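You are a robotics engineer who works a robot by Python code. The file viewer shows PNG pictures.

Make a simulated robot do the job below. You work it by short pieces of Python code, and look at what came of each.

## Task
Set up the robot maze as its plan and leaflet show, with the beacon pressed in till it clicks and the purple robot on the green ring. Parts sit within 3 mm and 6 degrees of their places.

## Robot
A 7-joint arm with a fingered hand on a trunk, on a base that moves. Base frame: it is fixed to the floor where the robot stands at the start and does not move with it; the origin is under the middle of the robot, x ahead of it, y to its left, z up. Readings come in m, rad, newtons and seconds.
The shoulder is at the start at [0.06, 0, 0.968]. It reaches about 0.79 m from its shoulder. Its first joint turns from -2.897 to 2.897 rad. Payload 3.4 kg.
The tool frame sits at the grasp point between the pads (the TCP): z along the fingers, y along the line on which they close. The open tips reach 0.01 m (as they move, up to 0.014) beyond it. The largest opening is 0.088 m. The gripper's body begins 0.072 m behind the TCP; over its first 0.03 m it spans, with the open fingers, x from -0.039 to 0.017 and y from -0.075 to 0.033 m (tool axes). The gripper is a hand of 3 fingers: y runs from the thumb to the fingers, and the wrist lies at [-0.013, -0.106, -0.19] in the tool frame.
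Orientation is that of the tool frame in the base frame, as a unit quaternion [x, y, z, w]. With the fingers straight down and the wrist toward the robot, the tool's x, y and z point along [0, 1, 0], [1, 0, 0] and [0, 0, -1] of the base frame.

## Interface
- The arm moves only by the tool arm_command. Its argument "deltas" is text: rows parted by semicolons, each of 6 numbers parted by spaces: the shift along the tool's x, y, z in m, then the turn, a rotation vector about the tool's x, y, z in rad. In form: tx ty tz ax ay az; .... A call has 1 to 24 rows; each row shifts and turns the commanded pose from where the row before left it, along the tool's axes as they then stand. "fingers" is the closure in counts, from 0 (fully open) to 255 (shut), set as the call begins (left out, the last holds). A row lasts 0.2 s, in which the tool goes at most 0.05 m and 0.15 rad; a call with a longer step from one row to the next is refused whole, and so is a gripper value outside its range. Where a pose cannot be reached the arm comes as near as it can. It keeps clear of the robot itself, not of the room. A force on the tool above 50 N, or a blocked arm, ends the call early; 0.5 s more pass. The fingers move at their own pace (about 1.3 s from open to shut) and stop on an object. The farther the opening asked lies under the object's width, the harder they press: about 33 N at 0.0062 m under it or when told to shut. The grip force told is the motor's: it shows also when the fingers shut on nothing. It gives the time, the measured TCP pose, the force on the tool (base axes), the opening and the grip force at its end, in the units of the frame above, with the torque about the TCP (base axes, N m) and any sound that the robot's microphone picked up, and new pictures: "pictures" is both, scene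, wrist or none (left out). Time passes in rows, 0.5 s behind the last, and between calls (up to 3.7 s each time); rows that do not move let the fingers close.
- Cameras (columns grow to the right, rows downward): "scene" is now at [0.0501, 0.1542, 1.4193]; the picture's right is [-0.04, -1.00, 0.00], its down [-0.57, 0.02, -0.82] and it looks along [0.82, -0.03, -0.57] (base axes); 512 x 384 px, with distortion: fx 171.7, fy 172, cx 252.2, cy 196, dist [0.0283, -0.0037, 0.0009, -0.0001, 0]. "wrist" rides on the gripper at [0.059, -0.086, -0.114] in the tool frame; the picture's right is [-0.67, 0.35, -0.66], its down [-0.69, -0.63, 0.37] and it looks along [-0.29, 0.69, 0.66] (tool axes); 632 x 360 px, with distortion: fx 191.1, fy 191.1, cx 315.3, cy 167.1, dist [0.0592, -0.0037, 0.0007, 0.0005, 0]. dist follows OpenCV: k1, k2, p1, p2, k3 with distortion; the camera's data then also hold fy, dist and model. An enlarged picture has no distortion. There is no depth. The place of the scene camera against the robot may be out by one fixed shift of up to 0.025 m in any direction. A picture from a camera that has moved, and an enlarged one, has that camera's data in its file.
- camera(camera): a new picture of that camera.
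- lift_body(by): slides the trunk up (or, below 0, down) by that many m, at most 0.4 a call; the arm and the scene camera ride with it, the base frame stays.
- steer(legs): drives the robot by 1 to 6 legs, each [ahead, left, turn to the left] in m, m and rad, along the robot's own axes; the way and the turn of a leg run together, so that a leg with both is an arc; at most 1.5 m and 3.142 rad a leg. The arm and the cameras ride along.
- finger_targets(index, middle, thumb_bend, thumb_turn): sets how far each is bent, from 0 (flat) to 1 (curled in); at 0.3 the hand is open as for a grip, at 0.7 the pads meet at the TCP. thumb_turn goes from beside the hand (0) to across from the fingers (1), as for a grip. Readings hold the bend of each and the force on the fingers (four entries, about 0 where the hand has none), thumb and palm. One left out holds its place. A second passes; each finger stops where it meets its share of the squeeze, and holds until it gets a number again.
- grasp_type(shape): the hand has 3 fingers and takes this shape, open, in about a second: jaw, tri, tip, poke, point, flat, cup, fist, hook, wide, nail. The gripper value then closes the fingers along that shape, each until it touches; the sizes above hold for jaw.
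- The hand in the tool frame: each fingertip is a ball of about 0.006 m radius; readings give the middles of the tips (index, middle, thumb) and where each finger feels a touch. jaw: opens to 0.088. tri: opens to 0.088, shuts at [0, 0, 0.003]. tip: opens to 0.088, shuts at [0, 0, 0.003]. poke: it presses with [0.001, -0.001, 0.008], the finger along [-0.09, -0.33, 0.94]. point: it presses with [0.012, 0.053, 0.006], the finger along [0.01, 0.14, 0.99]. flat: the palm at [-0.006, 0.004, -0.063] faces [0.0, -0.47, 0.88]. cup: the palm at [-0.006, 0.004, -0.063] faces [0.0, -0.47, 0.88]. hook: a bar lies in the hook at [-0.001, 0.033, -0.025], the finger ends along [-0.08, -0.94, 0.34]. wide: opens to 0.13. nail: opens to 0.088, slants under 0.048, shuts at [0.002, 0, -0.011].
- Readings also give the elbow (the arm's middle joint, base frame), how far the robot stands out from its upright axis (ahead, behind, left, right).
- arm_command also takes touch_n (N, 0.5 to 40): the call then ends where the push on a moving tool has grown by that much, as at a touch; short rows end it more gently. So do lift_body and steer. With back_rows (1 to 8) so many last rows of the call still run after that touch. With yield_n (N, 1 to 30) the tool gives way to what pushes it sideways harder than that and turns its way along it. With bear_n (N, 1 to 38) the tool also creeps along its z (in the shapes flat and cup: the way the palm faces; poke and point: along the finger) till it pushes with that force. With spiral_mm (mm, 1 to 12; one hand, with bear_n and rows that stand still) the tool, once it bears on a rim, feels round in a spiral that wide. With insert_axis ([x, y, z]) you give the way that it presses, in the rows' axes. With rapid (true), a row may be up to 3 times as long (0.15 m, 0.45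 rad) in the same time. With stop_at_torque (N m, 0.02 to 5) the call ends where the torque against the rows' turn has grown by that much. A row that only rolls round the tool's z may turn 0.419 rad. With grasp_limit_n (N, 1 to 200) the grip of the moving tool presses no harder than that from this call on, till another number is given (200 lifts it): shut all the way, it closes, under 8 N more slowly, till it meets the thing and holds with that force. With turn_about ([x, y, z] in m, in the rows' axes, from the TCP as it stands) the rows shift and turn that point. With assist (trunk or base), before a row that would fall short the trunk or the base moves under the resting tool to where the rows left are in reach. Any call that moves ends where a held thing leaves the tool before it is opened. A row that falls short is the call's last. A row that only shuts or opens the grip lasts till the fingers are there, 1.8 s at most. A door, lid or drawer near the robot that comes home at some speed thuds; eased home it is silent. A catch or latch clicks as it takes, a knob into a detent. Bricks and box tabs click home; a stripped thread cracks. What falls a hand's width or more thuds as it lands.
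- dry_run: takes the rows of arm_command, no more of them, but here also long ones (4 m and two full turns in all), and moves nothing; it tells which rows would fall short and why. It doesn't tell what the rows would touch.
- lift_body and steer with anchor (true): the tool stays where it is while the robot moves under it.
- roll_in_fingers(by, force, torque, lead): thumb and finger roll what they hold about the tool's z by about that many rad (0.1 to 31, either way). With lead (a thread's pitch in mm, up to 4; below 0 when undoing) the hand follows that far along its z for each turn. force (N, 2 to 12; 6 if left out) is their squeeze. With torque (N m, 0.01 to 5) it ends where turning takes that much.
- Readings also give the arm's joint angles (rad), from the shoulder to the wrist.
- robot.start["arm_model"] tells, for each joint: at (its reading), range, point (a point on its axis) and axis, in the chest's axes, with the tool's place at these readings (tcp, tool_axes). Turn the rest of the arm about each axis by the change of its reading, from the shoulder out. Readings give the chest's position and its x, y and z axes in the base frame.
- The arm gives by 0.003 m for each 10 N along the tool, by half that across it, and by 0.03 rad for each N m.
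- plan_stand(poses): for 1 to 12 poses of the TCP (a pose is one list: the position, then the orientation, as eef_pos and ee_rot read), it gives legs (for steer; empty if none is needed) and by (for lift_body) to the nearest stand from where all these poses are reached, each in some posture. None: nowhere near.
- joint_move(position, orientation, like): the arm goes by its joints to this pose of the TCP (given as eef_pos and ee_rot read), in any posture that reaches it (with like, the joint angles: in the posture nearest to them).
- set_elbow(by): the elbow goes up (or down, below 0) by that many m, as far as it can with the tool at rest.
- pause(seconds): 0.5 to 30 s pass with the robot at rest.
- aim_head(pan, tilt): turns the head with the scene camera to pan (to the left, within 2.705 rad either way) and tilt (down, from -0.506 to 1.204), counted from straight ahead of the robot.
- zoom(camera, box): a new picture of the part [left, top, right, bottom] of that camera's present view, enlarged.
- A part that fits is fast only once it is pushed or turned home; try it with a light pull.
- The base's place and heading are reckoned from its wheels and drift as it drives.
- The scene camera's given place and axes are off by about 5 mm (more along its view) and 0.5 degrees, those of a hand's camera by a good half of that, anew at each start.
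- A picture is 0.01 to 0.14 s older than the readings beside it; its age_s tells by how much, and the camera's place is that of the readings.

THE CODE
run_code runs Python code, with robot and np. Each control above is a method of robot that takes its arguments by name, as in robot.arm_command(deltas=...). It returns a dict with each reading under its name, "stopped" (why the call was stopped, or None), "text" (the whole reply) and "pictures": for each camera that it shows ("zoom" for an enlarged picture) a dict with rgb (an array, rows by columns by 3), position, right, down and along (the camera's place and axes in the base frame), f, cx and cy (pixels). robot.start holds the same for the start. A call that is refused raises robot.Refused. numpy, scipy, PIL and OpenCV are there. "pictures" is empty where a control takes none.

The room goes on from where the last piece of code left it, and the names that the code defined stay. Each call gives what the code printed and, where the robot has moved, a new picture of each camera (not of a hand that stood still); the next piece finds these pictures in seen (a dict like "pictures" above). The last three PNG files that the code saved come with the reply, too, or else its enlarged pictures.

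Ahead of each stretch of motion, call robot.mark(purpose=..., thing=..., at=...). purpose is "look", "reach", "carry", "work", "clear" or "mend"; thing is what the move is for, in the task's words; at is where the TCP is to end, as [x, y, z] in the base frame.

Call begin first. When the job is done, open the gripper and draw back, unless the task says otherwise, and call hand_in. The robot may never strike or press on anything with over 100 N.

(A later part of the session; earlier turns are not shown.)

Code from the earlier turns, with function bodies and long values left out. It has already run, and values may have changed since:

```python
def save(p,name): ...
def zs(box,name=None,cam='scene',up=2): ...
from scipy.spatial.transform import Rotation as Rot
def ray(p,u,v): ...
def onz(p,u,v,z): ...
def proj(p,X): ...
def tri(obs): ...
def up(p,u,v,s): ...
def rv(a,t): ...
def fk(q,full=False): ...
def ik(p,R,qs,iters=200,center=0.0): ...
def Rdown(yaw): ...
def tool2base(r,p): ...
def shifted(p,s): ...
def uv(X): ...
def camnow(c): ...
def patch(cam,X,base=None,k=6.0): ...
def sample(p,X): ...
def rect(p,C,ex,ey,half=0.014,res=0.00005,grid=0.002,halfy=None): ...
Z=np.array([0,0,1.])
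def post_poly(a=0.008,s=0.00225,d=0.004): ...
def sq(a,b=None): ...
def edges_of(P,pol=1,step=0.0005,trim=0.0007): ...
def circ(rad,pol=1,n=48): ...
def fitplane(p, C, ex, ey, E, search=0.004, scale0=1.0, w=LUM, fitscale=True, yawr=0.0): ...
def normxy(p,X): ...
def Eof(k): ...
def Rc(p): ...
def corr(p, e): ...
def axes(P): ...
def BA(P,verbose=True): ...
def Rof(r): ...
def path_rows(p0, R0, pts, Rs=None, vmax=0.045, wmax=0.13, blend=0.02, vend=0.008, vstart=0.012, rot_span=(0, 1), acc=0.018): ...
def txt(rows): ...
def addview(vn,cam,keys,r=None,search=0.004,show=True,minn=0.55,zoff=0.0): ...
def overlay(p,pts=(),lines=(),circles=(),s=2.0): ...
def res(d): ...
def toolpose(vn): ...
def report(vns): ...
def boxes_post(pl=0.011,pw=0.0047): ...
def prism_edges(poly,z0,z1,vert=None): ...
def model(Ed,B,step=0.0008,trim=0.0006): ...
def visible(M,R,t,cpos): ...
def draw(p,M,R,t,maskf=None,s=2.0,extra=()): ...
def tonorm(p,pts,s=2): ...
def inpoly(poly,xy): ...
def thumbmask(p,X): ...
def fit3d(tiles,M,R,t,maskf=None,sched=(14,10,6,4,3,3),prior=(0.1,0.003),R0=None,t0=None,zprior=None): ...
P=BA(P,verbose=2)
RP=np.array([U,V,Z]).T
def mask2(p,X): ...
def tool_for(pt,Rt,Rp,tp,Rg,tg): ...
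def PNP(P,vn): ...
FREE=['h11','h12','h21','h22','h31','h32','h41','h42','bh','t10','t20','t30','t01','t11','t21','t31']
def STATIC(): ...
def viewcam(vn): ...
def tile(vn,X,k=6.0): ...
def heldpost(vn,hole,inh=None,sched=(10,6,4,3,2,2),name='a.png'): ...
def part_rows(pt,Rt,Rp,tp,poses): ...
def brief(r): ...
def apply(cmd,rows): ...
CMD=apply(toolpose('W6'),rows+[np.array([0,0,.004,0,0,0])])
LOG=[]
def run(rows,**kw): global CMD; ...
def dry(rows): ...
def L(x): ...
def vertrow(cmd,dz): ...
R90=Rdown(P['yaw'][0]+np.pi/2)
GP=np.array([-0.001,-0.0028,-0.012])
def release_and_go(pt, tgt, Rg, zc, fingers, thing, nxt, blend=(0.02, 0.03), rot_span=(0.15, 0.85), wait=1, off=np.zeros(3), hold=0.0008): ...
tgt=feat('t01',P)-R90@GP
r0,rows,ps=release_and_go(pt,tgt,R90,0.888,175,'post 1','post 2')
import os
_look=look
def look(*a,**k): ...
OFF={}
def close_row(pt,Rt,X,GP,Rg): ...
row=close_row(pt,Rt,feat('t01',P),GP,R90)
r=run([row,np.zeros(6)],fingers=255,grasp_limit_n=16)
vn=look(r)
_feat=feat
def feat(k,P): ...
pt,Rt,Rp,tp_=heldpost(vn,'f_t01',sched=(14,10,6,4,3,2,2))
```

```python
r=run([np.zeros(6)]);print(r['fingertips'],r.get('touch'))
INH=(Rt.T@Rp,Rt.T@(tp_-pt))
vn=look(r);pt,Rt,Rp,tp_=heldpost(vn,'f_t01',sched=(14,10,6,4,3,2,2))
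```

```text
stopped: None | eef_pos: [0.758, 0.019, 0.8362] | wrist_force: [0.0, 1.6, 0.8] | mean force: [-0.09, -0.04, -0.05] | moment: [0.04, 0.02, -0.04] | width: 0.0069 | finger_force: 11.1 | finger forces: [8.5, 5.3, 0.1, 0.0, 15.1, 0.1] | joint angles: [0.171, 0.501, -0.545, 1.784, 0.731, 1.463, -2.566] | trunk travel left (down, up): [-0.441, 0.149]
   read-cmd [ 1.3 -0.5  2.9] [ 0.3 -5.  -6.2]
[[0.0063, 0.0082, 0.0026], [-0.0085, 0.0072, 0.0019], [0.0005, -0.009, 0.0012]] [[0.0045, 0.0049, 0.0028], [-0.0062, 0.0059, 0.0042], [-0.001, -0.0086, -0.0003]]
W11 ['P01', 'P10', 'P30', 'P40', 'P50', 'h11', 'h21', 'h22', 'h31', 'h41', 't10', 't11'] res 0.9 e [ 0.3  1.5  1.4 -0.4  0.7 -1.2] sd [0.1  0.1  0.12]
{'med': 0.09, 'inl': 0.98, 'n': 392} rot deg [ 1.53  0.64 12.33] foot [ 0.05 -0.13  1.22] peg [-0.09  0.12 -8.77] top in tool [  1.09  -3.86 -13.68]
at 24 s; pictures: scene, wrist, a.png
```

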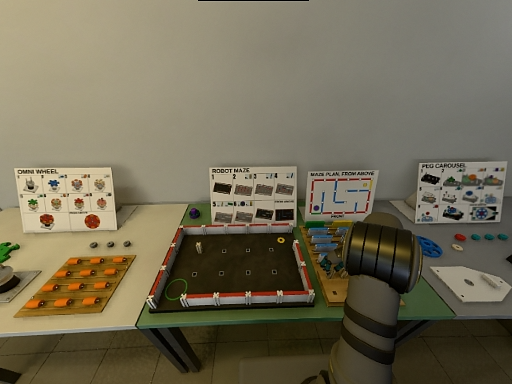

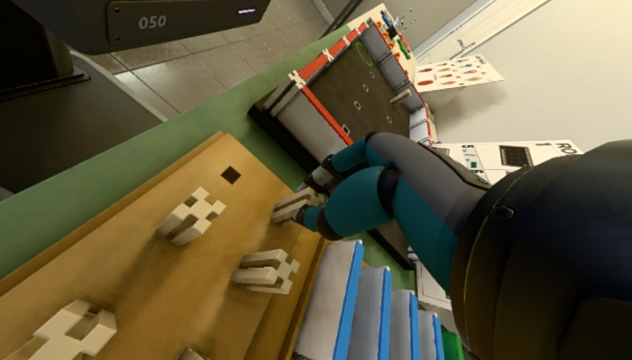

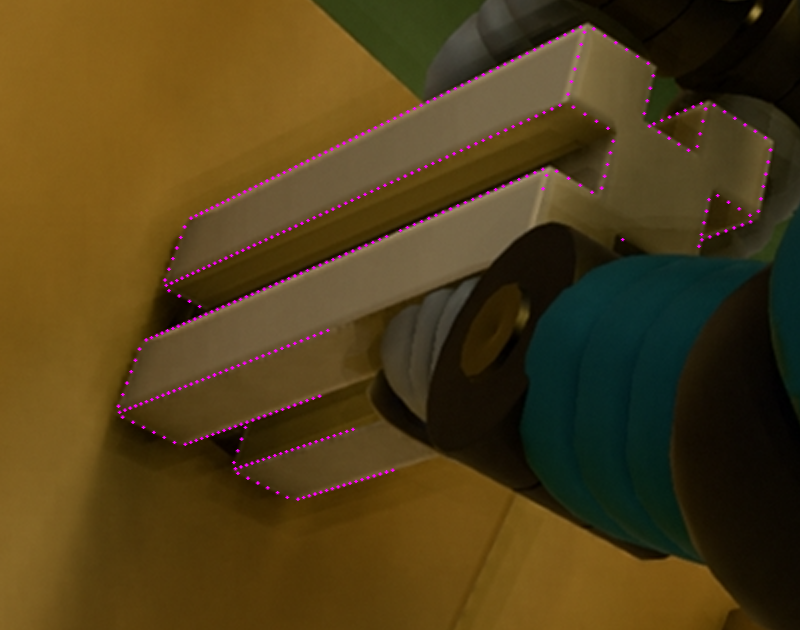

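```python
GP=np.array([-0.0021,-0.0025,-0.012])
Rg=Rdown(P['yaw'][0]+np.pi/2+np.radians(11))
X=feat('t01',P)
row=close_row(pt,Rt,X,GP,Rg);print(row)
robot.mark(purpose='mend',thing='post 2',at=L(X-Rg@GP))
r=run([np.zeros(6),np.zeros(6),row/2,row/2],fingers=180)
vn=look(r);pt,Rt=toolpose(vn)
Rp0=Rot.from_rotvec(Z*np.radians(11)).as_matrix()@RP
pt,Rt,Rp,tp_=heldpost(vn,'f_t01',inh=(Rt.T@Rp0,Rt.T@(feat('f_t01',P)-pt)),sched=(14,10,6,4,3,2,2))
print(np.degrees(Rot.from_matrix(Rt@R90.T).as_rotvec()),r['fingertips'])
```

```text
[ 0.0023 -0.0011 -0.0005 -0.      0.0022 -0.1951]
stopped: None | eef_pos: [0.754, 0.0179, 0.8355] | wrist_force: [0.1, 0.0, -0.7] | moment: [0.01, -0.03, 0.02] | width: 0.0245 | finger_force: 0.0 | finger forces: [0.0, 0.0, 0.1, 0.0, 0.0, 0.0] | joint angles: [0.175, 0.538, -0.511, 1.719, 0.642, 1.532, -2.676] | trunk travel left (down, up): [-0.441, 0.149]
   read-cmd [-0.9  0.2  1.7] [-1.6 -3.6  0. ]
W12 ['P00', 'P01', 'P10', 'P20', 'P30', 'P40', 'P50', 'h11', 'h21', 't10', 't11'] res 0.7 e [-0.6  2.7 -0.4 -2.2 -0.5 -0.5] sd [0.1  0.13 0.14]
{'med': 0.1, 'inl': 0.88, 'n': 360} rot deg [0.03 0.19 0.64] foot [ 0.58 -0.46 -0.  ] peg [  0.54  -0.45 -10.  ] top in tool [ -2.22  -3.65 -12.13]
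[-0.0547 -0.0011 11.178 ] [[0.0063, 0.0188, 0.0042], [-0.0099, 0.0176, 0.003], [-0.0003, -0.0206, 0.0025]]
at 26 s; pictures: scene, wrist, a.png
```

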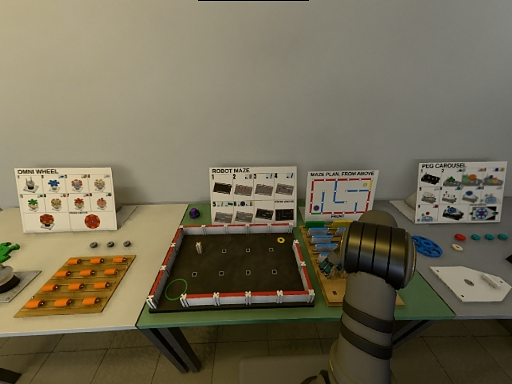

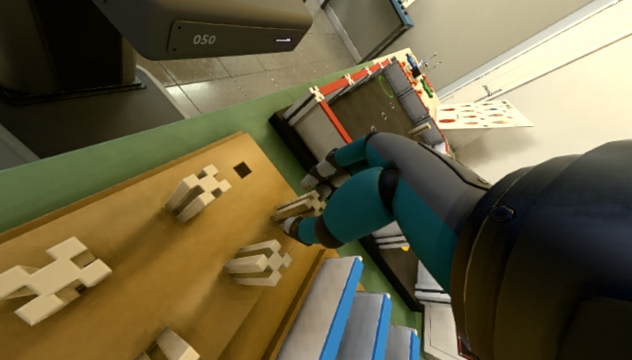

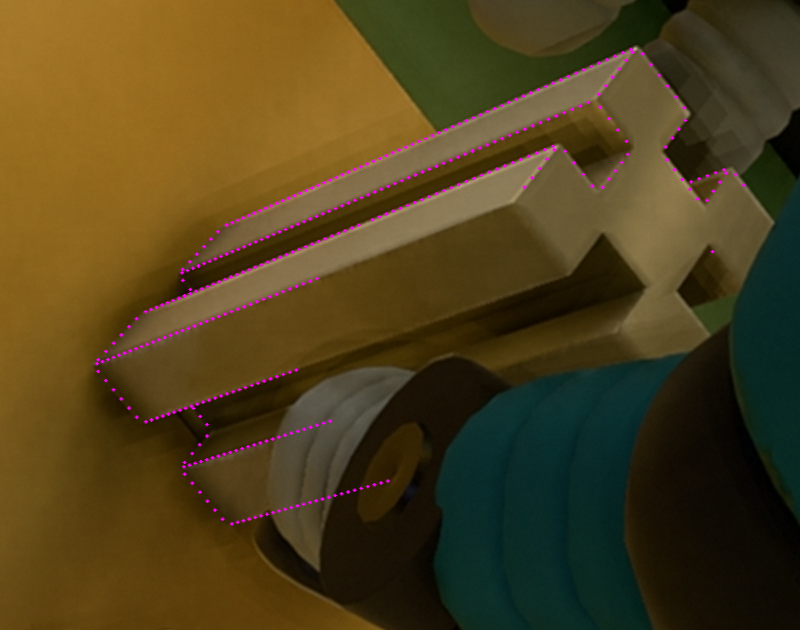

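```python
GP=np.array([-0.0023,-0.0027,-0.012])
X=tp_+0.05*Rp[:,2]
row=close_row(pt,Rt,X,GP,R90);print(row)
r=run([row/2,row/2])
vn=look(r);pt,Rt=toolpose(vn)
pt,Rt,Rp,tp_=heldpost(vn,'f_t01',inh=(Rt.T@Rp,Rt.T@(tp_-pt)),sched=(6,4,3,2,2))
print(np.degrees(Rot.from_matrix(Rt@R90.T).as_rotvec()),r['fingertips'],(pt-CMD[0])*1000)
top=Rt.T@(tp_+0.05*Rp[:,2]-pt)
if abs(top[0]-GP[0])<0.0007:
    r=run([np.zeros(6)],fingers=255,grasp_limit_n=6);print(r['fingertips'],r.get('touch'))
    vn=look(r);pt,Rt,Rp,tp_=heldpost(vn,'f_t01',inh=(Rt.T@Rp,Rt.T@(tp_-pt)),sched=(14,10,6,4,3,2,2))
```

```text
[-0.0005 -0.0005 -0.0001 -0.0009 -0.0002  0.1951]
stopped: None | eef_pos: [0.7543, 0.0165, 0.8363] | wrist_force: [-0.1, 0.2, 0.5] | moment: [0.01, -0.03, -0.04] | width: 0.0245 | finger_force: 0.0 | finger forces: [0.0, 0.1, 0.0, 0.0, 0.0, 0.1] | joint angles: [0.183, 0.497, -0.532, 1.784, 0.716, 1.463, -2.566] | trunk travel left (down, up): [-0.441, 0.149]
   read-cmd [-1.3 -0.9  2.4] [-2.7 -1.5  7.9]
W13 ['P01', 'P10', 'P30', 'P40', 'P50', 'h11', 'h21', 'h22', 'h31', 'h41', 't10', 't11'] res 0.8 e [ 1.7  1.4 -1.2 -0.9  0.7 -1.4] sd [0.09 0.1  0.12]
{'med': 0.07, 'inl': 0.87, 'n': 336} rot deg [-0.02  0.04  0.68] foot [ 0.68 -0.43 -0.05] peg [  0.67  -0.43 -10.05] top in tool [ -2.22  -2.54 -12.57]
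[-0.1343  0.1063  0.4175] [[0.0063, 0.0188, 0.0042], [-0.0099, 0.0176, 0.003], [-0.0003, -0.0206, 0.0025]] [-0.9224 -2.2457 -0.0907]
stopped: None | eef_pos: [0.7544, 0.0169, 0.8363] | wrist_force: [-1.1, 1.2, 0.0] | mean force: [0.03, 0.3, 0.13] | moment: [0.02, 0.01, -0.01] | width: 0.006 | finger_force: 6.1 | finger forces: [4.3, 1.7, 0.0, 0.0, 6.1, 0.0] | joint angles: [0.183, 0.496, -0.532, 1.785, 0.717, 1.463, -2.566] | trunk travel left (down, up): [-0.441, 0.149]
   read-cmd [-1.2 -0.5  2.4] [-2.4 -3.5  5.7]
[[0.0066, 0.0089, 0.0048], [-0.0092, 0.0105, 0.004], [-0.0007, -0.011, 0.0026]] [[0.0057, 0.005, 0.0032], [-0.0088, 0.0067, 0.0042], [-0.0001, -0.0095, 0.0027]]
W14 ['P01', 'P10', 'P30', 'P40', 'P50', 'h11', 'h21', 'h22', 'h31', 'h41', 't10', 't11'] res 0.9 e [-0.2  2.5  0.2 -1.   0.3 -1.4] sd [0.1  0.11 0.12]
{'med': 0.1, 'inl': 0.92, 'n': 340} rot deg [-0.2   1.38  4.2 ] foot [ 0.75 -0.57  0.34] peg [ 0.51 -0.61 -9.66] top in tool [ -2.1   -4.15 -12.84]
at 28 s; pictures: scene, wrist, a.png
```

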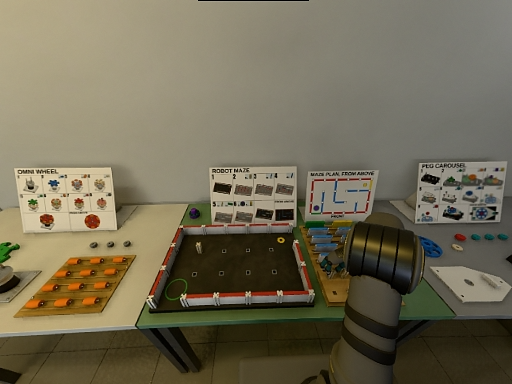

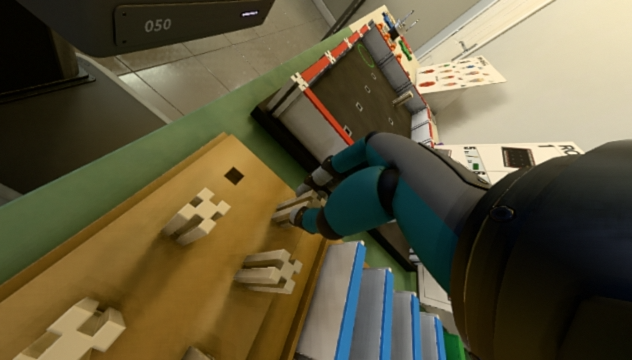

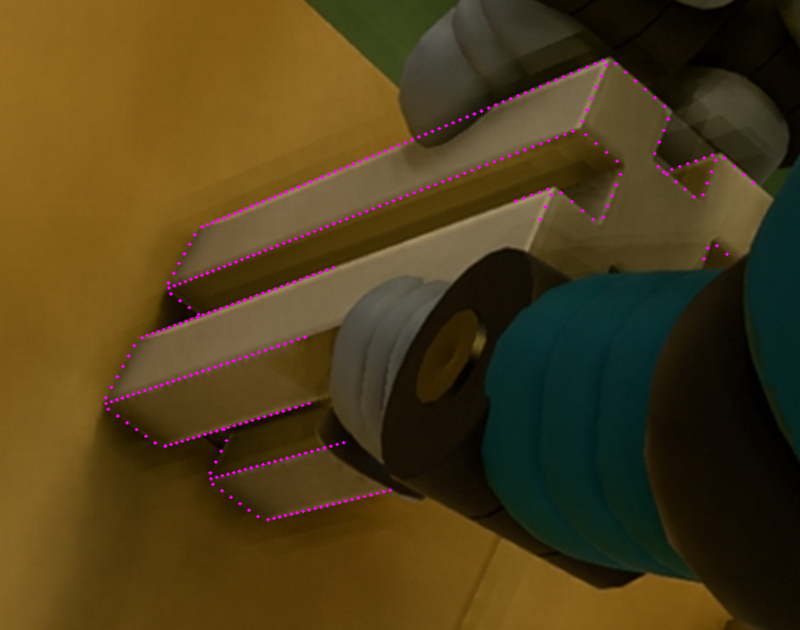

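```python
OFF['maze']=np.zeros(3)
def carry(pt,Rt,Rp,tp,Rg,goal,zc,thing,off,blend=(0.025,0.04),rot_span=(0.25,0.85),**kw):
    pg,Rn=tool_for(pt,Rt,Rp,tp,Rg,goal);tg=pg+off
    rows,ps=path_rows(CMD[0],CMD[1],[np.r_[CMD[0][:2],zc],np.r_[tg[:2],zc],tg],Rn,blend=list(blend),vstart=0.008,acc=0.012,vend=0.006,rot_span=rot_span,**kw)
    dry(rows);robot.mark(purpose='carry',thing=thing,at=L(pg));return run(rows)
OFF['tray']=CMD[0]-pt
INH=(Rt.T@Rp,Rt.T@(tp_-pt))
r=carry(pt,Rt,Rp,tp_,RP,feat('h11',P)+Z*0.018,0.92,'post 2',OFF['maze']);print(r['fingertips'])
vn=look(r);pt,Rt,Rp,tp_=heldpost(vn,'h11',sched=(20,14,10,6,4,3,2,2));print((CMD[0]-pt)*1000)
```

```text
stopped: None | eef_pos: [0.6411, 0.4974, 0.8529] | wrist_force: [-0.1, -0.5, -0.3] | moment: [-0.02, 0.0, -0.01] | width: 0.0071 | finger_force: 5.8 | finger forces: [5.1, 1.9, 0.0, 0.0, 7.1, 0.0] | joint angles: [-0.642, 0.499, -0.01, 1.625, 0.731, 0.724, -1.354] | trunk travel left (down, up): [-0.441, 0.149]
   read-cmd [-0.6 -3.3  1.2] [-2.7 -2.4  6.6]
[[0.0052, 0.0087, 0.004], [-0.0085, 0.0101, 0.0026], [-0.0002, -0.0119, 0.0031]]
W15 ['P00', 'P01', 'P10', 'P13', 'h11'] res 0.4 e [2.5 0.4 0.3 0.2 1.2 0.2] sd [0.29 0.19 0.12]
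{'med': 0.08, 'inl': 0.92, 'n': 351} rot deg [-0.36 -1.12 -2.4 ] foot [ 3.04 -0.18 17.36] peg [ 3.23 -0.25  7.36] top in tool [ -2.56  -4.21 -12.79]
[-0.2856  2.0254  0.6213]
at 33 s; pictures: scene, wrist, a.png
```

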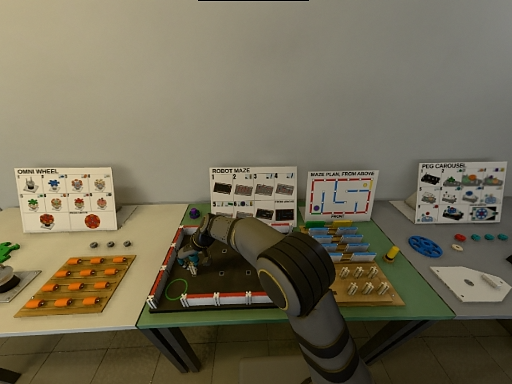

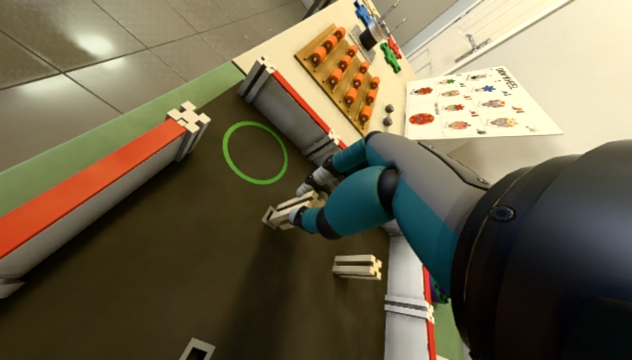

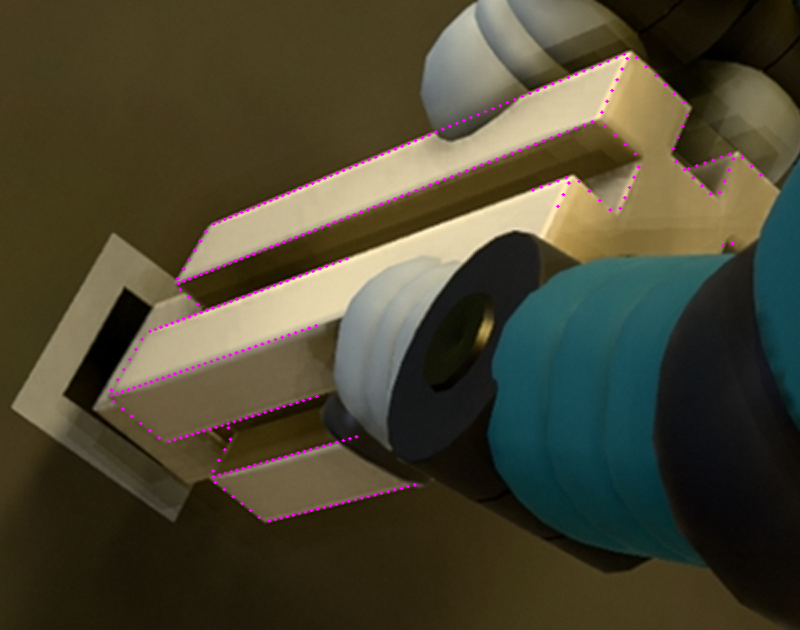

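```python
def inh():return (Rt.T@Rp,Rt.T@(tp_-pt))
def err(hole):return RP.T@(tp_-0.01*Rp[:,2]-feat(hole,P)),np.degrees(Rot.from_matrix(RP.T@Rp).as_rotvec())
def align_post(hole,gap=0.0018):
    global pt,Rt,Rp,tp_,r,vn
    h=feat(hole,P);z0=tp_[2]-h[2];z1=0.01+gap
    Rh=Rot.from_rotvec(0.35*Rot.from_matrix(Rp@RP.T).as_rotvec()).as_matrix()@RP
    d=(tp_-h)*[1,1,0]
    rows,pe=part_rows(pt,Rt,Rp,tp_,[(Rh,h+0.3*d+Z*(0.65*z0+0.35*z1)),(RP,h+Z*(0.25*z0+0.75*z1)),(RP,h+Z*z1)])
    I=inh();r=run(rows);vn=look(r);pt,Rt,Rp,tp_=heldpost(vn,hole,inh=I)
def insert_post(hole,thing):
    global pt,Rt,Rp,tp_,r,vn
    h=feat(hole,P);z0=tp_[2]-h[2]
    rows,pe=part_rows(pt,Rt,Rp,tp_,[(RP,h+Z*z) for z in (z0-0.001,0.008,0.004,0.0005,-0.002)])
    robot.mark(purpose='work',thing=thing,at=L(pe))
    I=inh();r=run(rows,touch_n=5);vn=look(r);pt,Rt,Rp,tp_=heldpost(vn,hole,inh=I,sched=(14,10,6,4,3,2,2))
align_post('h11')
e,a=err('h11')
if np.abs(e[:2]).max()<0.0007 and np.abs(a).max()<2: insert_post('h11','post 2')
```

```text
stopped: None | eef_pos: [0.6405, 0.5016, 0.8479] | wrist_force: [0.4, 0.4, 0.5] | moment: [0.01, 0.02, 0.0] | width: 0.0071 | finger_force: 6.7 | finger forces: [5.1, 2.0, 0.0, 0.0, 7.0, 0.0] | joint angles: [-0.613, 0.517, 0.019, 1.627, 0.768, 0.723, -1.429] | trunk travel left (down, up): [-0.441, 0.149]
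   read-cmd [-0.3 -1.1  1.7] [ 0.2  3.3 -0.8]
W16 ['P00', 'P01', 'P10', 'P13'] res 0.4 e [ 0.3  1.1  0.1  0.1 -0.2 -0.7] sd [0.43 0.19 0.18]
{'med': 0.08, 'inl': 0.92, 'n': 351} rot deg [-0.24  0.17 -0.29] foot [-0.58 -0.84 11.39] peg [-0.61 -0.88  1.39] top in tool [ -2.56  -4.18 -12.77]
at 34 s; pictures: scene, wrist, a.png
```

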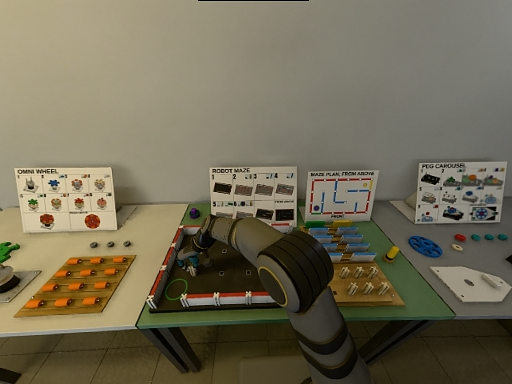

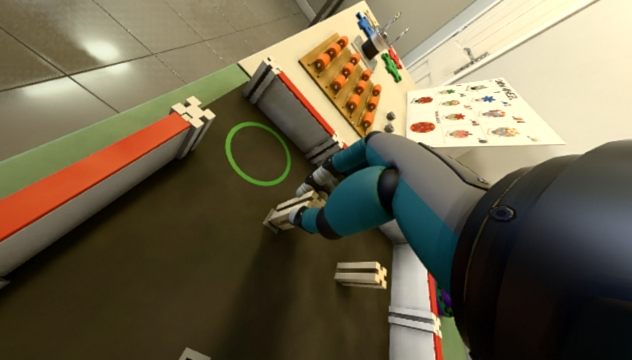

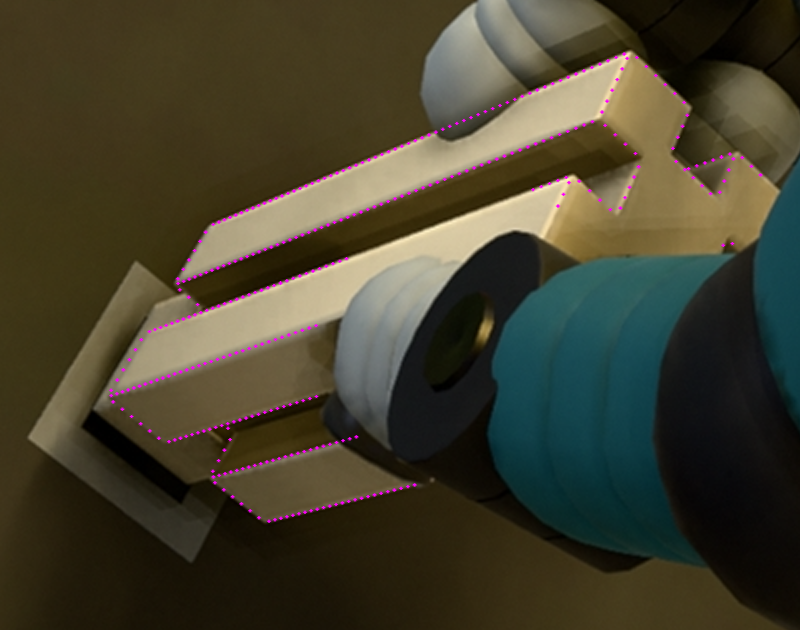

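```python
def insert_post(hole,thing):
    global pt,Rt,Rp,tp_,r,vn
    h=feat(hole,P);z0=tp_[2]-h[2]
    rows,pe=part_rows(pt,Rt,Rp,tp_,[(RP,h+Z*z) for z in (z0-0.0003,0.009,0.005,0.001,-0.002)])
    robot.mark(purpose='work',thing=thing,at=L(pe))
    I=inh();r=run(rows,touch_n=5);vn=look(r);pt,Rt,Rp,tp_=heldpost(vn,hole,inh=I,sched=(14,10,6,4,3,2,2))
insert_post('h11','post 2')
```

```text
stopped: None | eef_pos: [0.6425, 0.5016, 0.8361] | wrist_force: [-1.4, -0.1, 1.2] | moment: [-0.02, 0.0, 0.0] | width: 0.007 | finger_force: 6.0 | finger forces: [4.8, 2.2, 0.1, 0.0, 6.9, 0.0] | joint angles: [-0.6, 0.539, 0.033, 1.634, 0.78, 0.698, -1.468] | trunk travel left (down, up): [-0.441, 0.149]
   read-cmd [ 0.9 -0.9  3.3] [ 3.1 -1.8  2.4]
numpy/_core/fromnumeric.py:3860: RuntimeWarning: Mean of empty slice.
  return _methods._mean(a, axis=axis, dtype=dtype,
numpy/_core/_methods.py:144: RuntimeWarning: invalid value encountered in scalar divide
  ret = ret.dtype.type(ret / rcount)
W17 ['P00', 'P01', 'P10', 'P13'] res 0.3 e [ 1.   1.4  0.6  0.  -0.2 -0.3] sd [0.4  0.19 0.19]
{'med': 0.08, 'inl': 0.87, 'n': 350} rot deg [-0.25  0.14  0.75] foot [-0.02  0.31 -0.14] peg [ -0.04   0.27 -10.14] top in tool [ -2.45  -4.19 -13.07]
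at 35 s; pictures: scene, wrist, a.png
```

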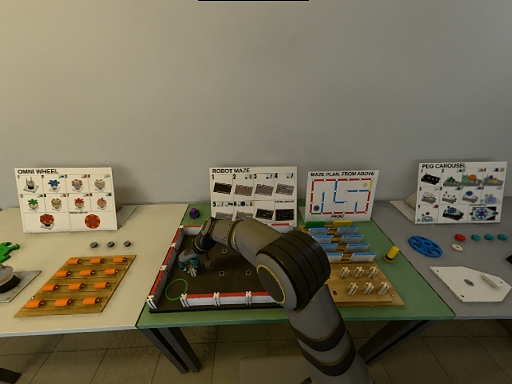

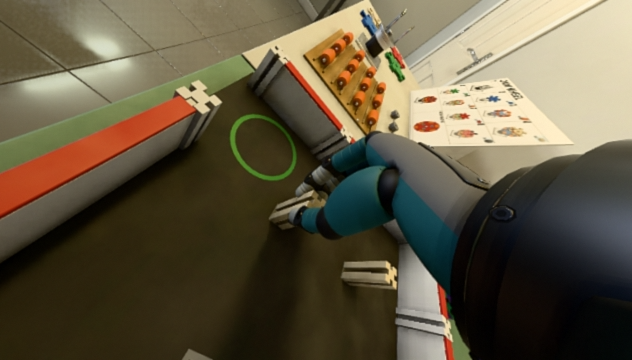

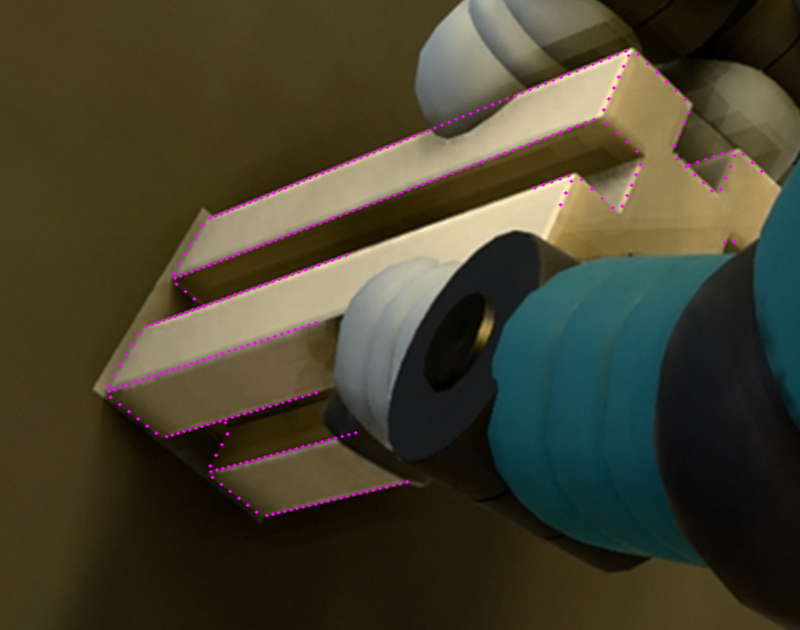

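```python
import warnings;warnings.filterwarnings('ignore')
GP=np.array([-0.0023,-0.0037,-0.012])
OFF['tray']=np.array([0.00072,0.00284,-0.00115]);OFF['maze']=np.array([-0.0003,0.002,0.0006])
def fetch_post(k,prev,thing):
    global pt,Rt,Rp,tp_,r,vn
    tgt=feat(k,P)-R90@GP
    r0,rows,ps=release_and_go(pt,tgt,R90,0.888,175,prev,thing,off=OFF['tray'])
    dry(r0+rows)
    robot.mark(purpose='clear',thing=prev,at=L(pt));r=run(r0,fingers=175)
    robot.mark(purpose='reach',thing=thing,at=L(tgt));r=run(rows)
    vn=look(r);pt,Rt=toolpose(vn);FREE.remove(k)
    top=Rt.T@(feat(k,P)-pt);print('post in tool',top*1000,'cmd-vis',(CMD[0]-pt)*1000,r['fingertips'])
    OFF['tray']=0.4*OFF['tray']+0.6*(CMD[0]-pt)
    return top
def nudge(k):
    global pt,Rt,r,vn
    row=close_row(pt,Rt,feat(k,P),GP,R90);row[3:]=0;row[2]=0
    r=run([row]);vn=look(r);pt,Rt=toolpose(vn);top=Rt.T@(feat(k,P)-pt);print('post in tool',top*1000);return top
def grip_post(k):
    global pt,Rt,Rp,tp_,r,vn
    r=run([np.zeros(6)],fingers=255,grasp_limit_n=6);print(r['fingertips'])
    vn=look(r);pt,Rt=toolpose(vn)
    pt,Rt,Rp,tp_=heldpost(vn,'f_'+k,inh=(Rt.T@RP,Rt.T@(feat('f_'+k,P)-pt)),sched=(14,10,6,4,3,2,2))
FREE.remove('h11')
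top=fetch_post('t10','post 2','post 3')
if abs(top[0]-GP[0])<0.0006 and abs(top[1]-GP[1])<0.0015: grip_post('t10')
else: zs([250,165,355,250],'a.png',cam='wrist',up=1)
```

```text
stopped: None | eef_pos: [0.6418, 0.5008, 0.8344] | wrist_force: [-0.5, -0.3, -0.5] | mean force: [-0.32, 0.16, 0.45] | moment: [0.01, 0.02, 0.02] | width: 0.0257 | finger_force: 0.1 | finger forces: [0.0, 0.1, 0.0, 0.0, 0.0, 0.1] | joint angles: [-0.6, 0.539, 0.035, 1.635, 0.782, 0.696, -1.47] | trunk travel left (down, up): [-0.441, 0.149]
   read-cmd [ 0.2 -1.7  1.6] [ 3.1 -1.8  2.4]
stopped: None | eef_pos: [0.7162, -0.0438, 0.8351] | wrist_force: [-0.2, 0.9, -0.5] | moment: [0.0, -0.01, -0.01] | width: 0.0258 | finger_force: 0.1 | finger forces: [0.0, 0.1, 0.1, 0.0, 0.1, 0.0] | joint angles: [0.29, 0.476, -0.607, 1.843, 0.644, 1.504, -2.728] | trunk travel left (down, up): [-0.441, 0.149]
   read-cmd [ 0.  -0.3  1.8] [ 0.3 -2.   0.2]
W18 ['P00', 'P10', 'P20', 'P30', 'P40', 'P50', 'h21', 'h22', 'h31', 't10', 't20', 't11', 't21'] res 1.3 e [-0.1  2.1  0.7 -1.  -0.  -1. ] sd [0.11 0.11 0.12]
post in tool [ -1.6899  -5.2254 -13.4645] cmd-vis [0.5348 1.1897 0.3141] [[0.0045, 0.0198, 0.004], [-0.0085, 0.0199, 0.0037], [-0.0001, -0.0208, 0.0028]]
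at 42 s; pictures: scene, wrist, a.png
```

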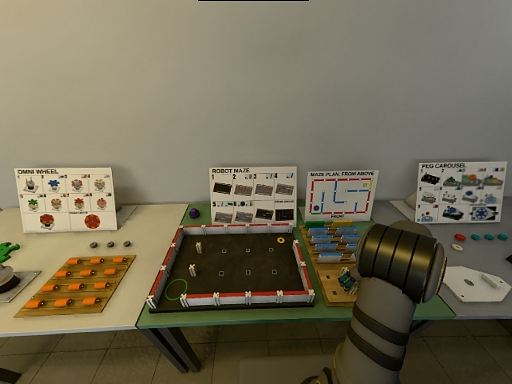

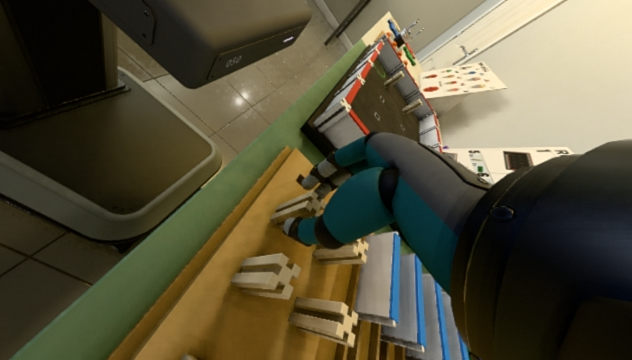

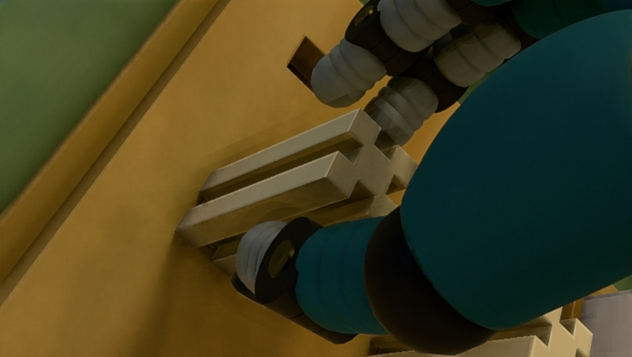

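```python
def ok_grip():
    a=np.degrees(Rot.from_matrix(RP.T@Rp).as_rotvec());ff=r['finger forces']
    return abs(a[2])<6.5 and ff[0]>1 and ff[1]>0.6
def deliver_post(hole,thing):
    global pt,Rt,Rp,tp_,r,vn
    I=inh()
    # the post squares itself to the fingers once it is free, so only half of its lean is allowed for
    Rm=Rot.from_rotvec(0.4*Rot.from_matrix(Rp@RP.T).as_rotvec()).as_matrix()@RP;g=tp_+0.036*Rp[:,2]
    r=carry(pt,Rt,Rm,g-0.036*Rm[:,2],RP,feat(hole,P)+Z*0.017,0.92,thing,OFF['maze'])
    vn=look(r);pt,Rt,Rp,tp_=heldpost(vn,hole,inh=I,sched=(20,14,10,6,4,3,2,2));print('cmd-vis',(CMD[0]-pt)*1000)
    OFF['maze']=0.5*OFF['maze']+0.5*(CMD[0]-pt)
    e,a=err(hole)
    if np.abs(a).max()>8 or np.abs(e[:2]).max()>0.006:return False
    if np.abs(e[:2]).max()>0.0008 or np.abs(a).max()>1.5:
        align_post(hole);e,a=err(hole)
    if np.abs(e[:2]).max()<0.0012 and np.abs(a).max()<2:
        insert_post(hole,thing);FREE.remove(hole);e,a=err(hole)
        return abs(e[2]+0.01)<0.0007 and np.abs(e[:2]).max()<0.001 and np.abs(a).max()<3
    return False
grip_post('t10')
if ok_grip():print(deliver_post('h22','post 3'))
```

```text
stopped: None | eef_pos: [0.7159, -0.0441, 0.8349] | wrist_force: [-0.3, 0.2, -0.7] | mean force: [-0.15, 0.13, 0.19] | moment: [-0.01, 0.0, 0.01] | width: 0.0134 | finger_force: 5.9 | finger forces: [4.3, 1.3, 0.0, 0.1, 5.6, 0.1] | joint angles: [0.29, 0.476, -0.607, 1.843, 0.644, 1.504, -2.728] | trunk travel left (down, up): [-0.441, 0.149]
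   read-cmd [-0.3 -0.6  1.6] [ 0.3 -2.   0.2]
[[0.0057, 0.0117, 0.0028], [-0.0085, 0.0131, 0.0027], [0.0008, -0.0135, 0.0018]]
W19 ['P00', 'P10', 'P20', 'P30', 'P40', 'P50', 'h21', 'h22', 'h31', 't20', 't11', 't21'] res 0.6 e [-0.2  2.2  0.7 -1.  -0.2 -1. ] sd [0.11 0.12 0.12]
{'med': 0.15, 'inl': 0.76, 'n': 319} rot deg [ 1.14 -1.18  2.77] foot [-1.22  0.05  0.19] peg [-1.02  0.25 -9.8 ] top in tool [ -1.2   -2.84 -13.83]
stopped: None | eef_pos: [0.7655, 0.4314, 0.8525] | wrist_force: [1.0, -0.6, 0.0] | moment: [-0.02, -0.02, 0.01] | width: 0.0127 | finger_force: 6.0 | finger forces: [3.5, 1.7, 0.0, 0.0, 5.3, 0.0] | joint angles: [-0.449, 0.689, -0.187, 1.353, 0.873, 1.054, -1.655] | trunk travel left (down, up): [-0.441, 0.149]
   read-cmd [-0.4 -2.1  2.1] [-4.2  0.5 -1.3]
W20 ['P01', 'P02', 'P23', 'h21', 'h22'] res 0.6 e [-0.2  1.5  0.2 -0.2  0.8 -0.3] sd [0.34 0.2  0.1 ]
{'med': 0.09, 'inl': 0.9, 'n': 352} rot deg [-0.95 -3.44  1.37] foot [ 1.35  1.54 17.62] peg [1.95 1.38 7.64] top in tool [ -3.03  -0.85 -14.37]
cmd-vis [-1.034   2.2989  0.6267]
stopped: None | eef_pos: [0.7655, 0.4309, 0.8466] | wrist_force: [0.3, 0.3, 0.9] | moment: [-0.02, 0.0, 0.0] | width: 0.0126 | finger_force: 5.7 | finger forces: [3.7, 1.7, 0.1, 0.1, 5.3, 0.1] | joint angles: [-0.41, 0.661, -0.152, 1.436, 0.948, 1.0, -1.745] | trunk travel left (down, up): [-0.441, 0.149]
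   read-cmd [ 1.3 -1.4  1.9] [-1.8 -2.1  4.4]
W21 ['P01', 'P02', 'P23', 'h21', 'h22'] res 0.4 e [-0.5  0.1  0.1 -0.6  0.6 -0.6] sd [0.33 0.18 0.1 ]
{'med': 0.1, 'inl': 0.89, 'n': 351} rot deg [0.2  0.14 0.33] foot [ 0.36 -0.21 12.17] peg [ 0.34 -0.17  2.17] top in tool [ -3.    -1.   -14.51]
stopped: None | eef_pos: [0.7641, 0.4311, 0.8334] | wrist_force: [0.8, 0.4, 2.4] | moment: [-0.01, -0.01, 0.0] | width: 0.0127 | finger_force: 5.8 | finger forces: [3.6, 1.8, 0.1, 0.0, 6.2, 0.0] | joint angles: [-0.407, 0.677, -0.141, 1.454, 0.962, 0.967, -1.768] | trunk travel left (down, up): [-0.441, 0.149]
   read-cmd [-0.2 -1.7  2.8] [-0.6 -4.7 -0. ]
W22 ['P01', 'P02', 'P23', 'h21'] res 0.3 e [-0.5  1.7 -0.5  0.6  0.5 -1.1] sd [0.38 0.19 0.1 ]
{'med': 0.09, 'inl': 0.86, 'n': 348} rot deg [ 1.   -0.54 -0.07] foot [-0.37 -0.37  0.04] peg [-0.28 -0.2  -9.96] top in tool [ -2.94  -0.88 -15.1 ]
True
at 50 s; pictures: scene, wrist, a.png
```

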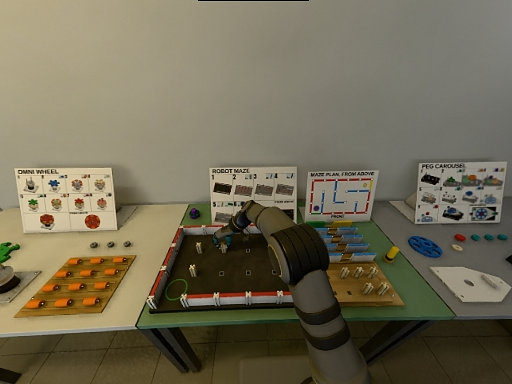

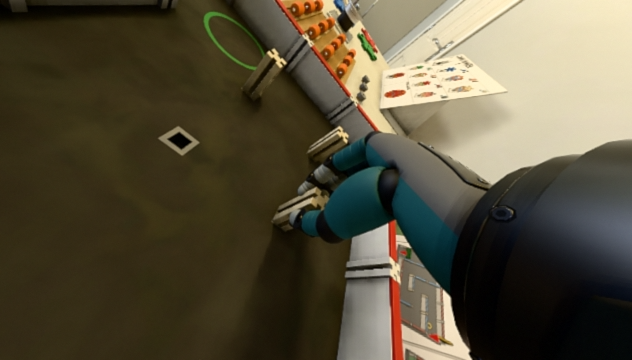

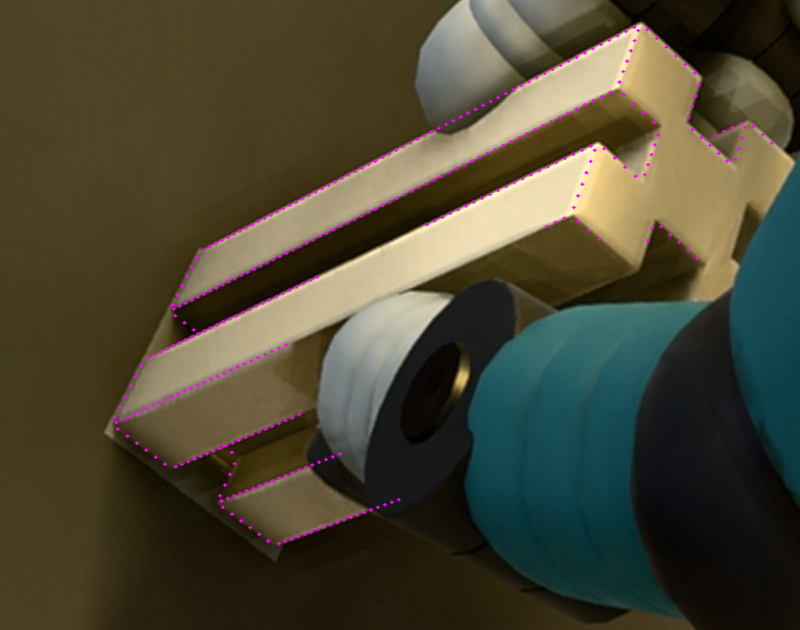

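```python
GP=np.array([-0.0023,-0.003,-0.012])
def centred(top):
    cx=top[0]+0.0005;ft=r['fingertips'];return -0.0028<cx<-0.0009 and abs(top[1]-GP[1])<0.0025
def do_post(k,hole,n):
    top=fetch_post(k,f'post {n-1}',f'post {n}')
    if not centred(top):top=nudge(k)
    if not centred(top):print('not centred');zs([250,165,355,250],'a.png',cam='wrist',up=1);return False
    grip_post(k)
    if not ok_grip():print('bad grip');return False
    ok=deliver_post(hole,f'post {n}');print('RESULT',ok);return ok
do_post('t11','h21',4)
```

```text
stopped: None | eef_pos: [0.7637, 0.4303, 0.8329] | wrist_force: [0.4, 0.8, -0.4] | moment: [-0.01, -0.03, -0.01] | width: 0.0259 | finger_force: 0.0 | finger forces: [0.2, 0.0, 0.0, 0.0, 0.0, 0.1] | joint angles: [-0.405, 0.684, -0.141, 1.449, 0.962, 0.974, -1.763] | trunk travel left (down, up): [-0.441, 0.149]
   read-cmd [-0.6 -2.5  2.1] [-1.3  1.3 -1.8]
stopped: None | eef_pos: [0.7703, -0.0309, 0.8355] | wrist_force: [0.3, 0.6, 0.7] | moment: [-0.02, 0.01, 0.02] | width: 0.026 | finger_force: 0.1 | finger forces: [0.0, 0.1, 0.0, 0.0, 0.0, 0.1] | joint angles: [0.332, 0.599, -0.499, 1.625, 0.698, 1.545, -2.611] | trunk travel left (down, up): [-0.441, 0.149]
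   read-cmd [ 1.1 -1.   1.3] [-0.   0.  -3.7]
W23 ['P10', 'P30', 'P40', 'P50', 'P51', 'h21', 'h31', 'h32', 't20', 't21'] res 0.9 e [-0.2  2.6  0.4 -0.3 -0.  -0. ] sd [0.11 0.1  0.12]
post in tool [ -1.475   -2.1198 -13.1247] cmd-vis [-0.447   2.4446  0.8533] [[0.005, 0.0189, 0.0036], [-0.0093, 0.0199, 0.0033], [-0.0002, -0.0199, 0.0028]]
stopped: None | eef_pos: [0.7703, -0.0308, 0.8355] | wrist_force: [0.3, 1.2, 0.0] | mean force: [0.14, 0.04, 0.23] | moment: [0.05, 0.04, 0.02] | width: 0.0085 | finger_force: 5.8 | finger forces: [4.0, 1.7, 0.0, 0.0, 5.4, 0.1] | joint angles: [0.332, 0.599, -0.499, 1.625, 0.698, 1.545, -2.611] | trunk travel left (down, up): [-0.441, 0.149]
   read-cmd [ 1.1 -0.9  1.3] [-0.   0.  -3.7]
[[0.0055, 0.0091, 0.0045], [-0.0089, 0.0111, 0.0034], [-0.0007, -0.0116, 0.0028]]
W24 ['P00', 'P01', 'P10', 'P30', 'P40', 'P50', 'P51', 'h21', 'h31', 'h32', 't20', 't21'] res 0.8 e [-0.2  2.4  0.3 -0.3 -0.  -0. ] sd [0.1  0.09 0.11]
{'med': 0.09, 'inl': 0.93, 'n': 332} rot deg [-0.88  1.81  3.19] foot [0.68 0.13 0.6 ] peg [ 0.37 -0.04 -9.4 ] top in tool [ -2.37  -4.5  -13.68]
stopped: None | eef_pos: [0.6682, 0.4065, 0.8519] | wrist_force: [-0.1, -0.2, -0.4] | moment: [-0.02, -0.03, 0.0] | width: 0.0065 | finger_force: 5.8 | finger forces: [4.3, 1.6, 0.1, 0.0, 5.8, 0.0] | joint angles: [-0.456, 0.342, -0.04, 1.869, 0.846, 0.813, -1.681] | trunk travel left (down, up): [-0.441, 0.149]
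   read-cmd [-0.3 -0.2  1.4] [-0.  5. -2.]
W25 ['P00', 'P01', 'P10', 'P20', 'P23', 'h21'] res 0.6 e [ 0.7  0.5 -0.3  0.   1.8 -1. ] sd [0.24 0.13 0.1 ]
{'med': 0.08, 'inl': 0.89, 'n': 358} rot deg [0.29 0.6  0.19] foot [-1.25 -0.24 17.48] peg [-1.36 -0.18  7.48] top in tool [ -1.98  -4.52 -13.37]
cmd-vis [-0.1208  1.219  -0.1868]
stopped: None | eef_pos: [0.6689, 0.4057, 0.8465] | wrist_force: [0.1, 0.4, -0.1] | moment: [0.02, -0.02, -0.02] | width: 0.0066 | finger_force: 5.9 | finger forces: [4.7, 1.4, 0.0, 0.1, 6.2, 0.1] | joint angles: [-0.457, 0.354, -0.04, 1.869, 0.841, 0.803, -1.682] | trunk travel left (down, up): [-0.441, 0.149]
   read-cmd [-0.3 -0.3  1.7] [3.7 0.  3.3]
W26 ['P00', 'P01', 'P10', 'P20', 'P23', 'h21'] res 0.8 e [ 1.3  1.   1.7 -0.4  0.1 -1.2] sd [0.23 0.13 0.1 ]
{'med': 0.08, 'inl': 0.88, 'n': 356} rot deg [0.14 0.09 0.22] foot [-0.26  0.09 12.12] peg [-0.28  0.12  2.12] top in tool [ -2.08  -4.45 -13.28]
stopped: None | eef_pos: [0.6698, 0.4054, 0.8342] | wrist_force: [-0.7, 0.2, 3.0] | moment: [-0.02, -0.01, 0.03] | width: 0.0084 | finger_force: 5.8 | finger forces: [5.1, 1.8, 0.0, 0.0, 6.8, 0.0] | joint angles: [-0.449, 0.38, -0.03, 1.881, 0.867, 0.771, -1.714] | trunk travel left (down, up): [-0.441, 0.149]
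   read-cmd [ 0.6 -0.3  3.5] [ 6. -2. -5.]
W27 ['P00', 'P01', 'P10', 'P20', 'P23'] res 0.7 e [ 1.1  1.2  0.5 -1.2  0.2 -0.7] sd [0.32 0.17 0.16]
{'med': 0.07, 'inl': 0.92, 'n': 347} rot deg [-0.25  0.11 -0.6 ] foot [ 0.14  0.32 -0.23] peg [  0.12   0.27 -10.23] top in tool [ -2.21  -4.67 -14.19]
RESULT True
at 64 s; pictures: scene, wrist, a.png
```

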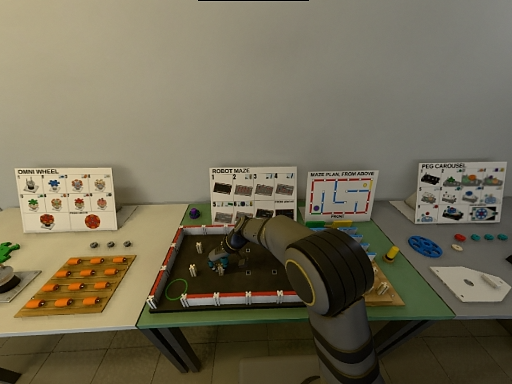

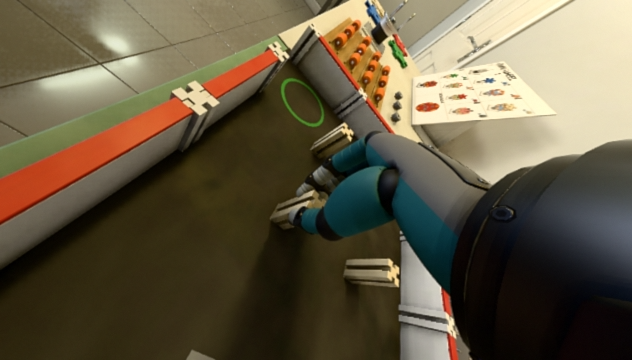

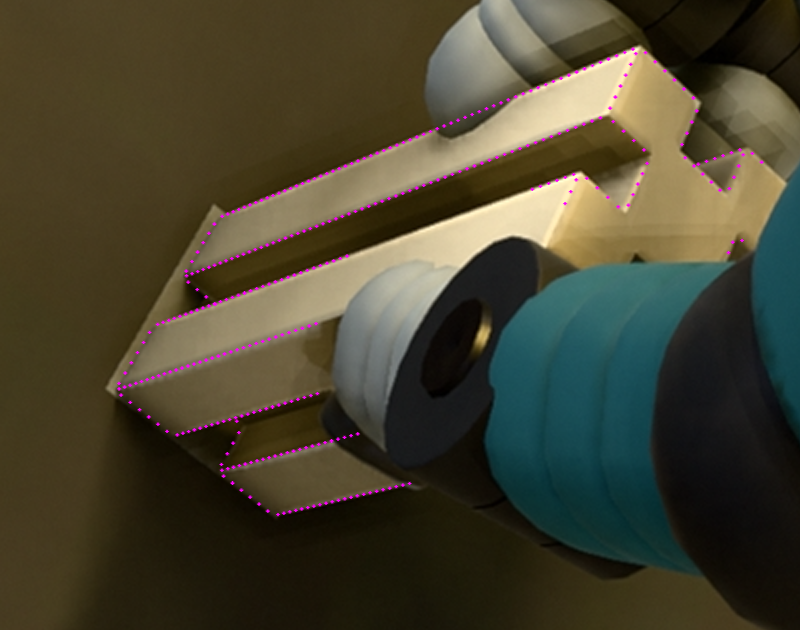

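```python
do_post('t20','h32',5)
```

```text
stopped: None | eef_pos: [0.6698, 0.405, 0.8343] | wrist_force: [-0.4, 1.0, 0.6] | moment: [-0.01, -0.01, 0.01] | width: 0.0265 | finger_force: 0.0 | finger forces: [0.0, 0.0, 0.0, 0.1, 0.0, 0.0] | joint angles: [-0.449, 0.379, -0.03, 1.883, 0.867, 0.77, -1.716] | trunk travel left (down, up): [-0.441, 0.149]
   read-cmd [ 0.6 -0.7  3. ] [ 4.3 -4.3 -5. ]
stopped: None | eef_pos: [0.7286, -0.094, 0.8363] | wrist_force: [0.6, -0.4, -0.6] | moment: [0.02, -0.01, 0.01] | width: 0.0265 | finger_force: 0.2 | finger forces: [0.0, 0.0, 0.0, 0.1, 0.0, 0.1] | joint angles: [0.454, 0.602, -0.562, 1.648, 0.63, 1.599, -2.772] | trunk travel left (down, up): [-0.441, 0.149]
   read-cmd [-0.9 -1.1  1.4] [ 2.   0.3 -1.8]
W28 ['P40', 'P50', 'h31', 't30', 't21', 't31'] res 0.7 e [ 3.   1.9  1.3 -0.1  0.   0.3] sd [0.19 0.19 0.16]
post in tool [ -3.151   -2.7807 -12.8955] cmd-vis [0.7309 2.6017 1.292 ] [[0.005, 0.0206, 0.0028], [-0.0088, 0.0199, 0.0033], [0.0002, -0.0196, 0.0036]]
stopped: None | eef_pos: [0.7287, -0.094, 0.8363] | wrist_force: [1.1, -0.5, -0.1] | mean force: [0.2, -0.05, 0.01] | moment: [0.0, 0.01, 0.03] | width: 0.0132 | finger_force: 3.7 | finger forces: [2.3, 2.7, 0.0, 0.0, 4.4, 0.0] | joint angles: [0.452, 0.602, -0.562, 1.648, 0.63, 1.599, -2.772] | trunk travel left (down, up): [-0.441, 0.149]
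   read-cmd [-0.8 -1.1  1.4] [ 2.   0.3 -1.8]
[[0.0057, 0.0118, 0.0028], [-0.0097, 0.0131, 0.0029], [0.0015, -0.0111, 0.0017]]
W29 ['P40', 'P50', 'h31', 't30', 't21', 't31'] res 0.9 e [ 3.   1.8  1.3  0.  -0.1  0.4] sd [0.19 0.19 0.16]
{'med': 0.21, 'inl': 0.8, 'n': 320} rot deg [ 1.37  1.56 -9.88] foot [-1.36  0.75  0.15] peg [-1.61  1.02 -9.84] top in tool [ -2.5   -2.71 -12.97]
bad grip
at 71 s; pictures: scene, wrist, a.png
```

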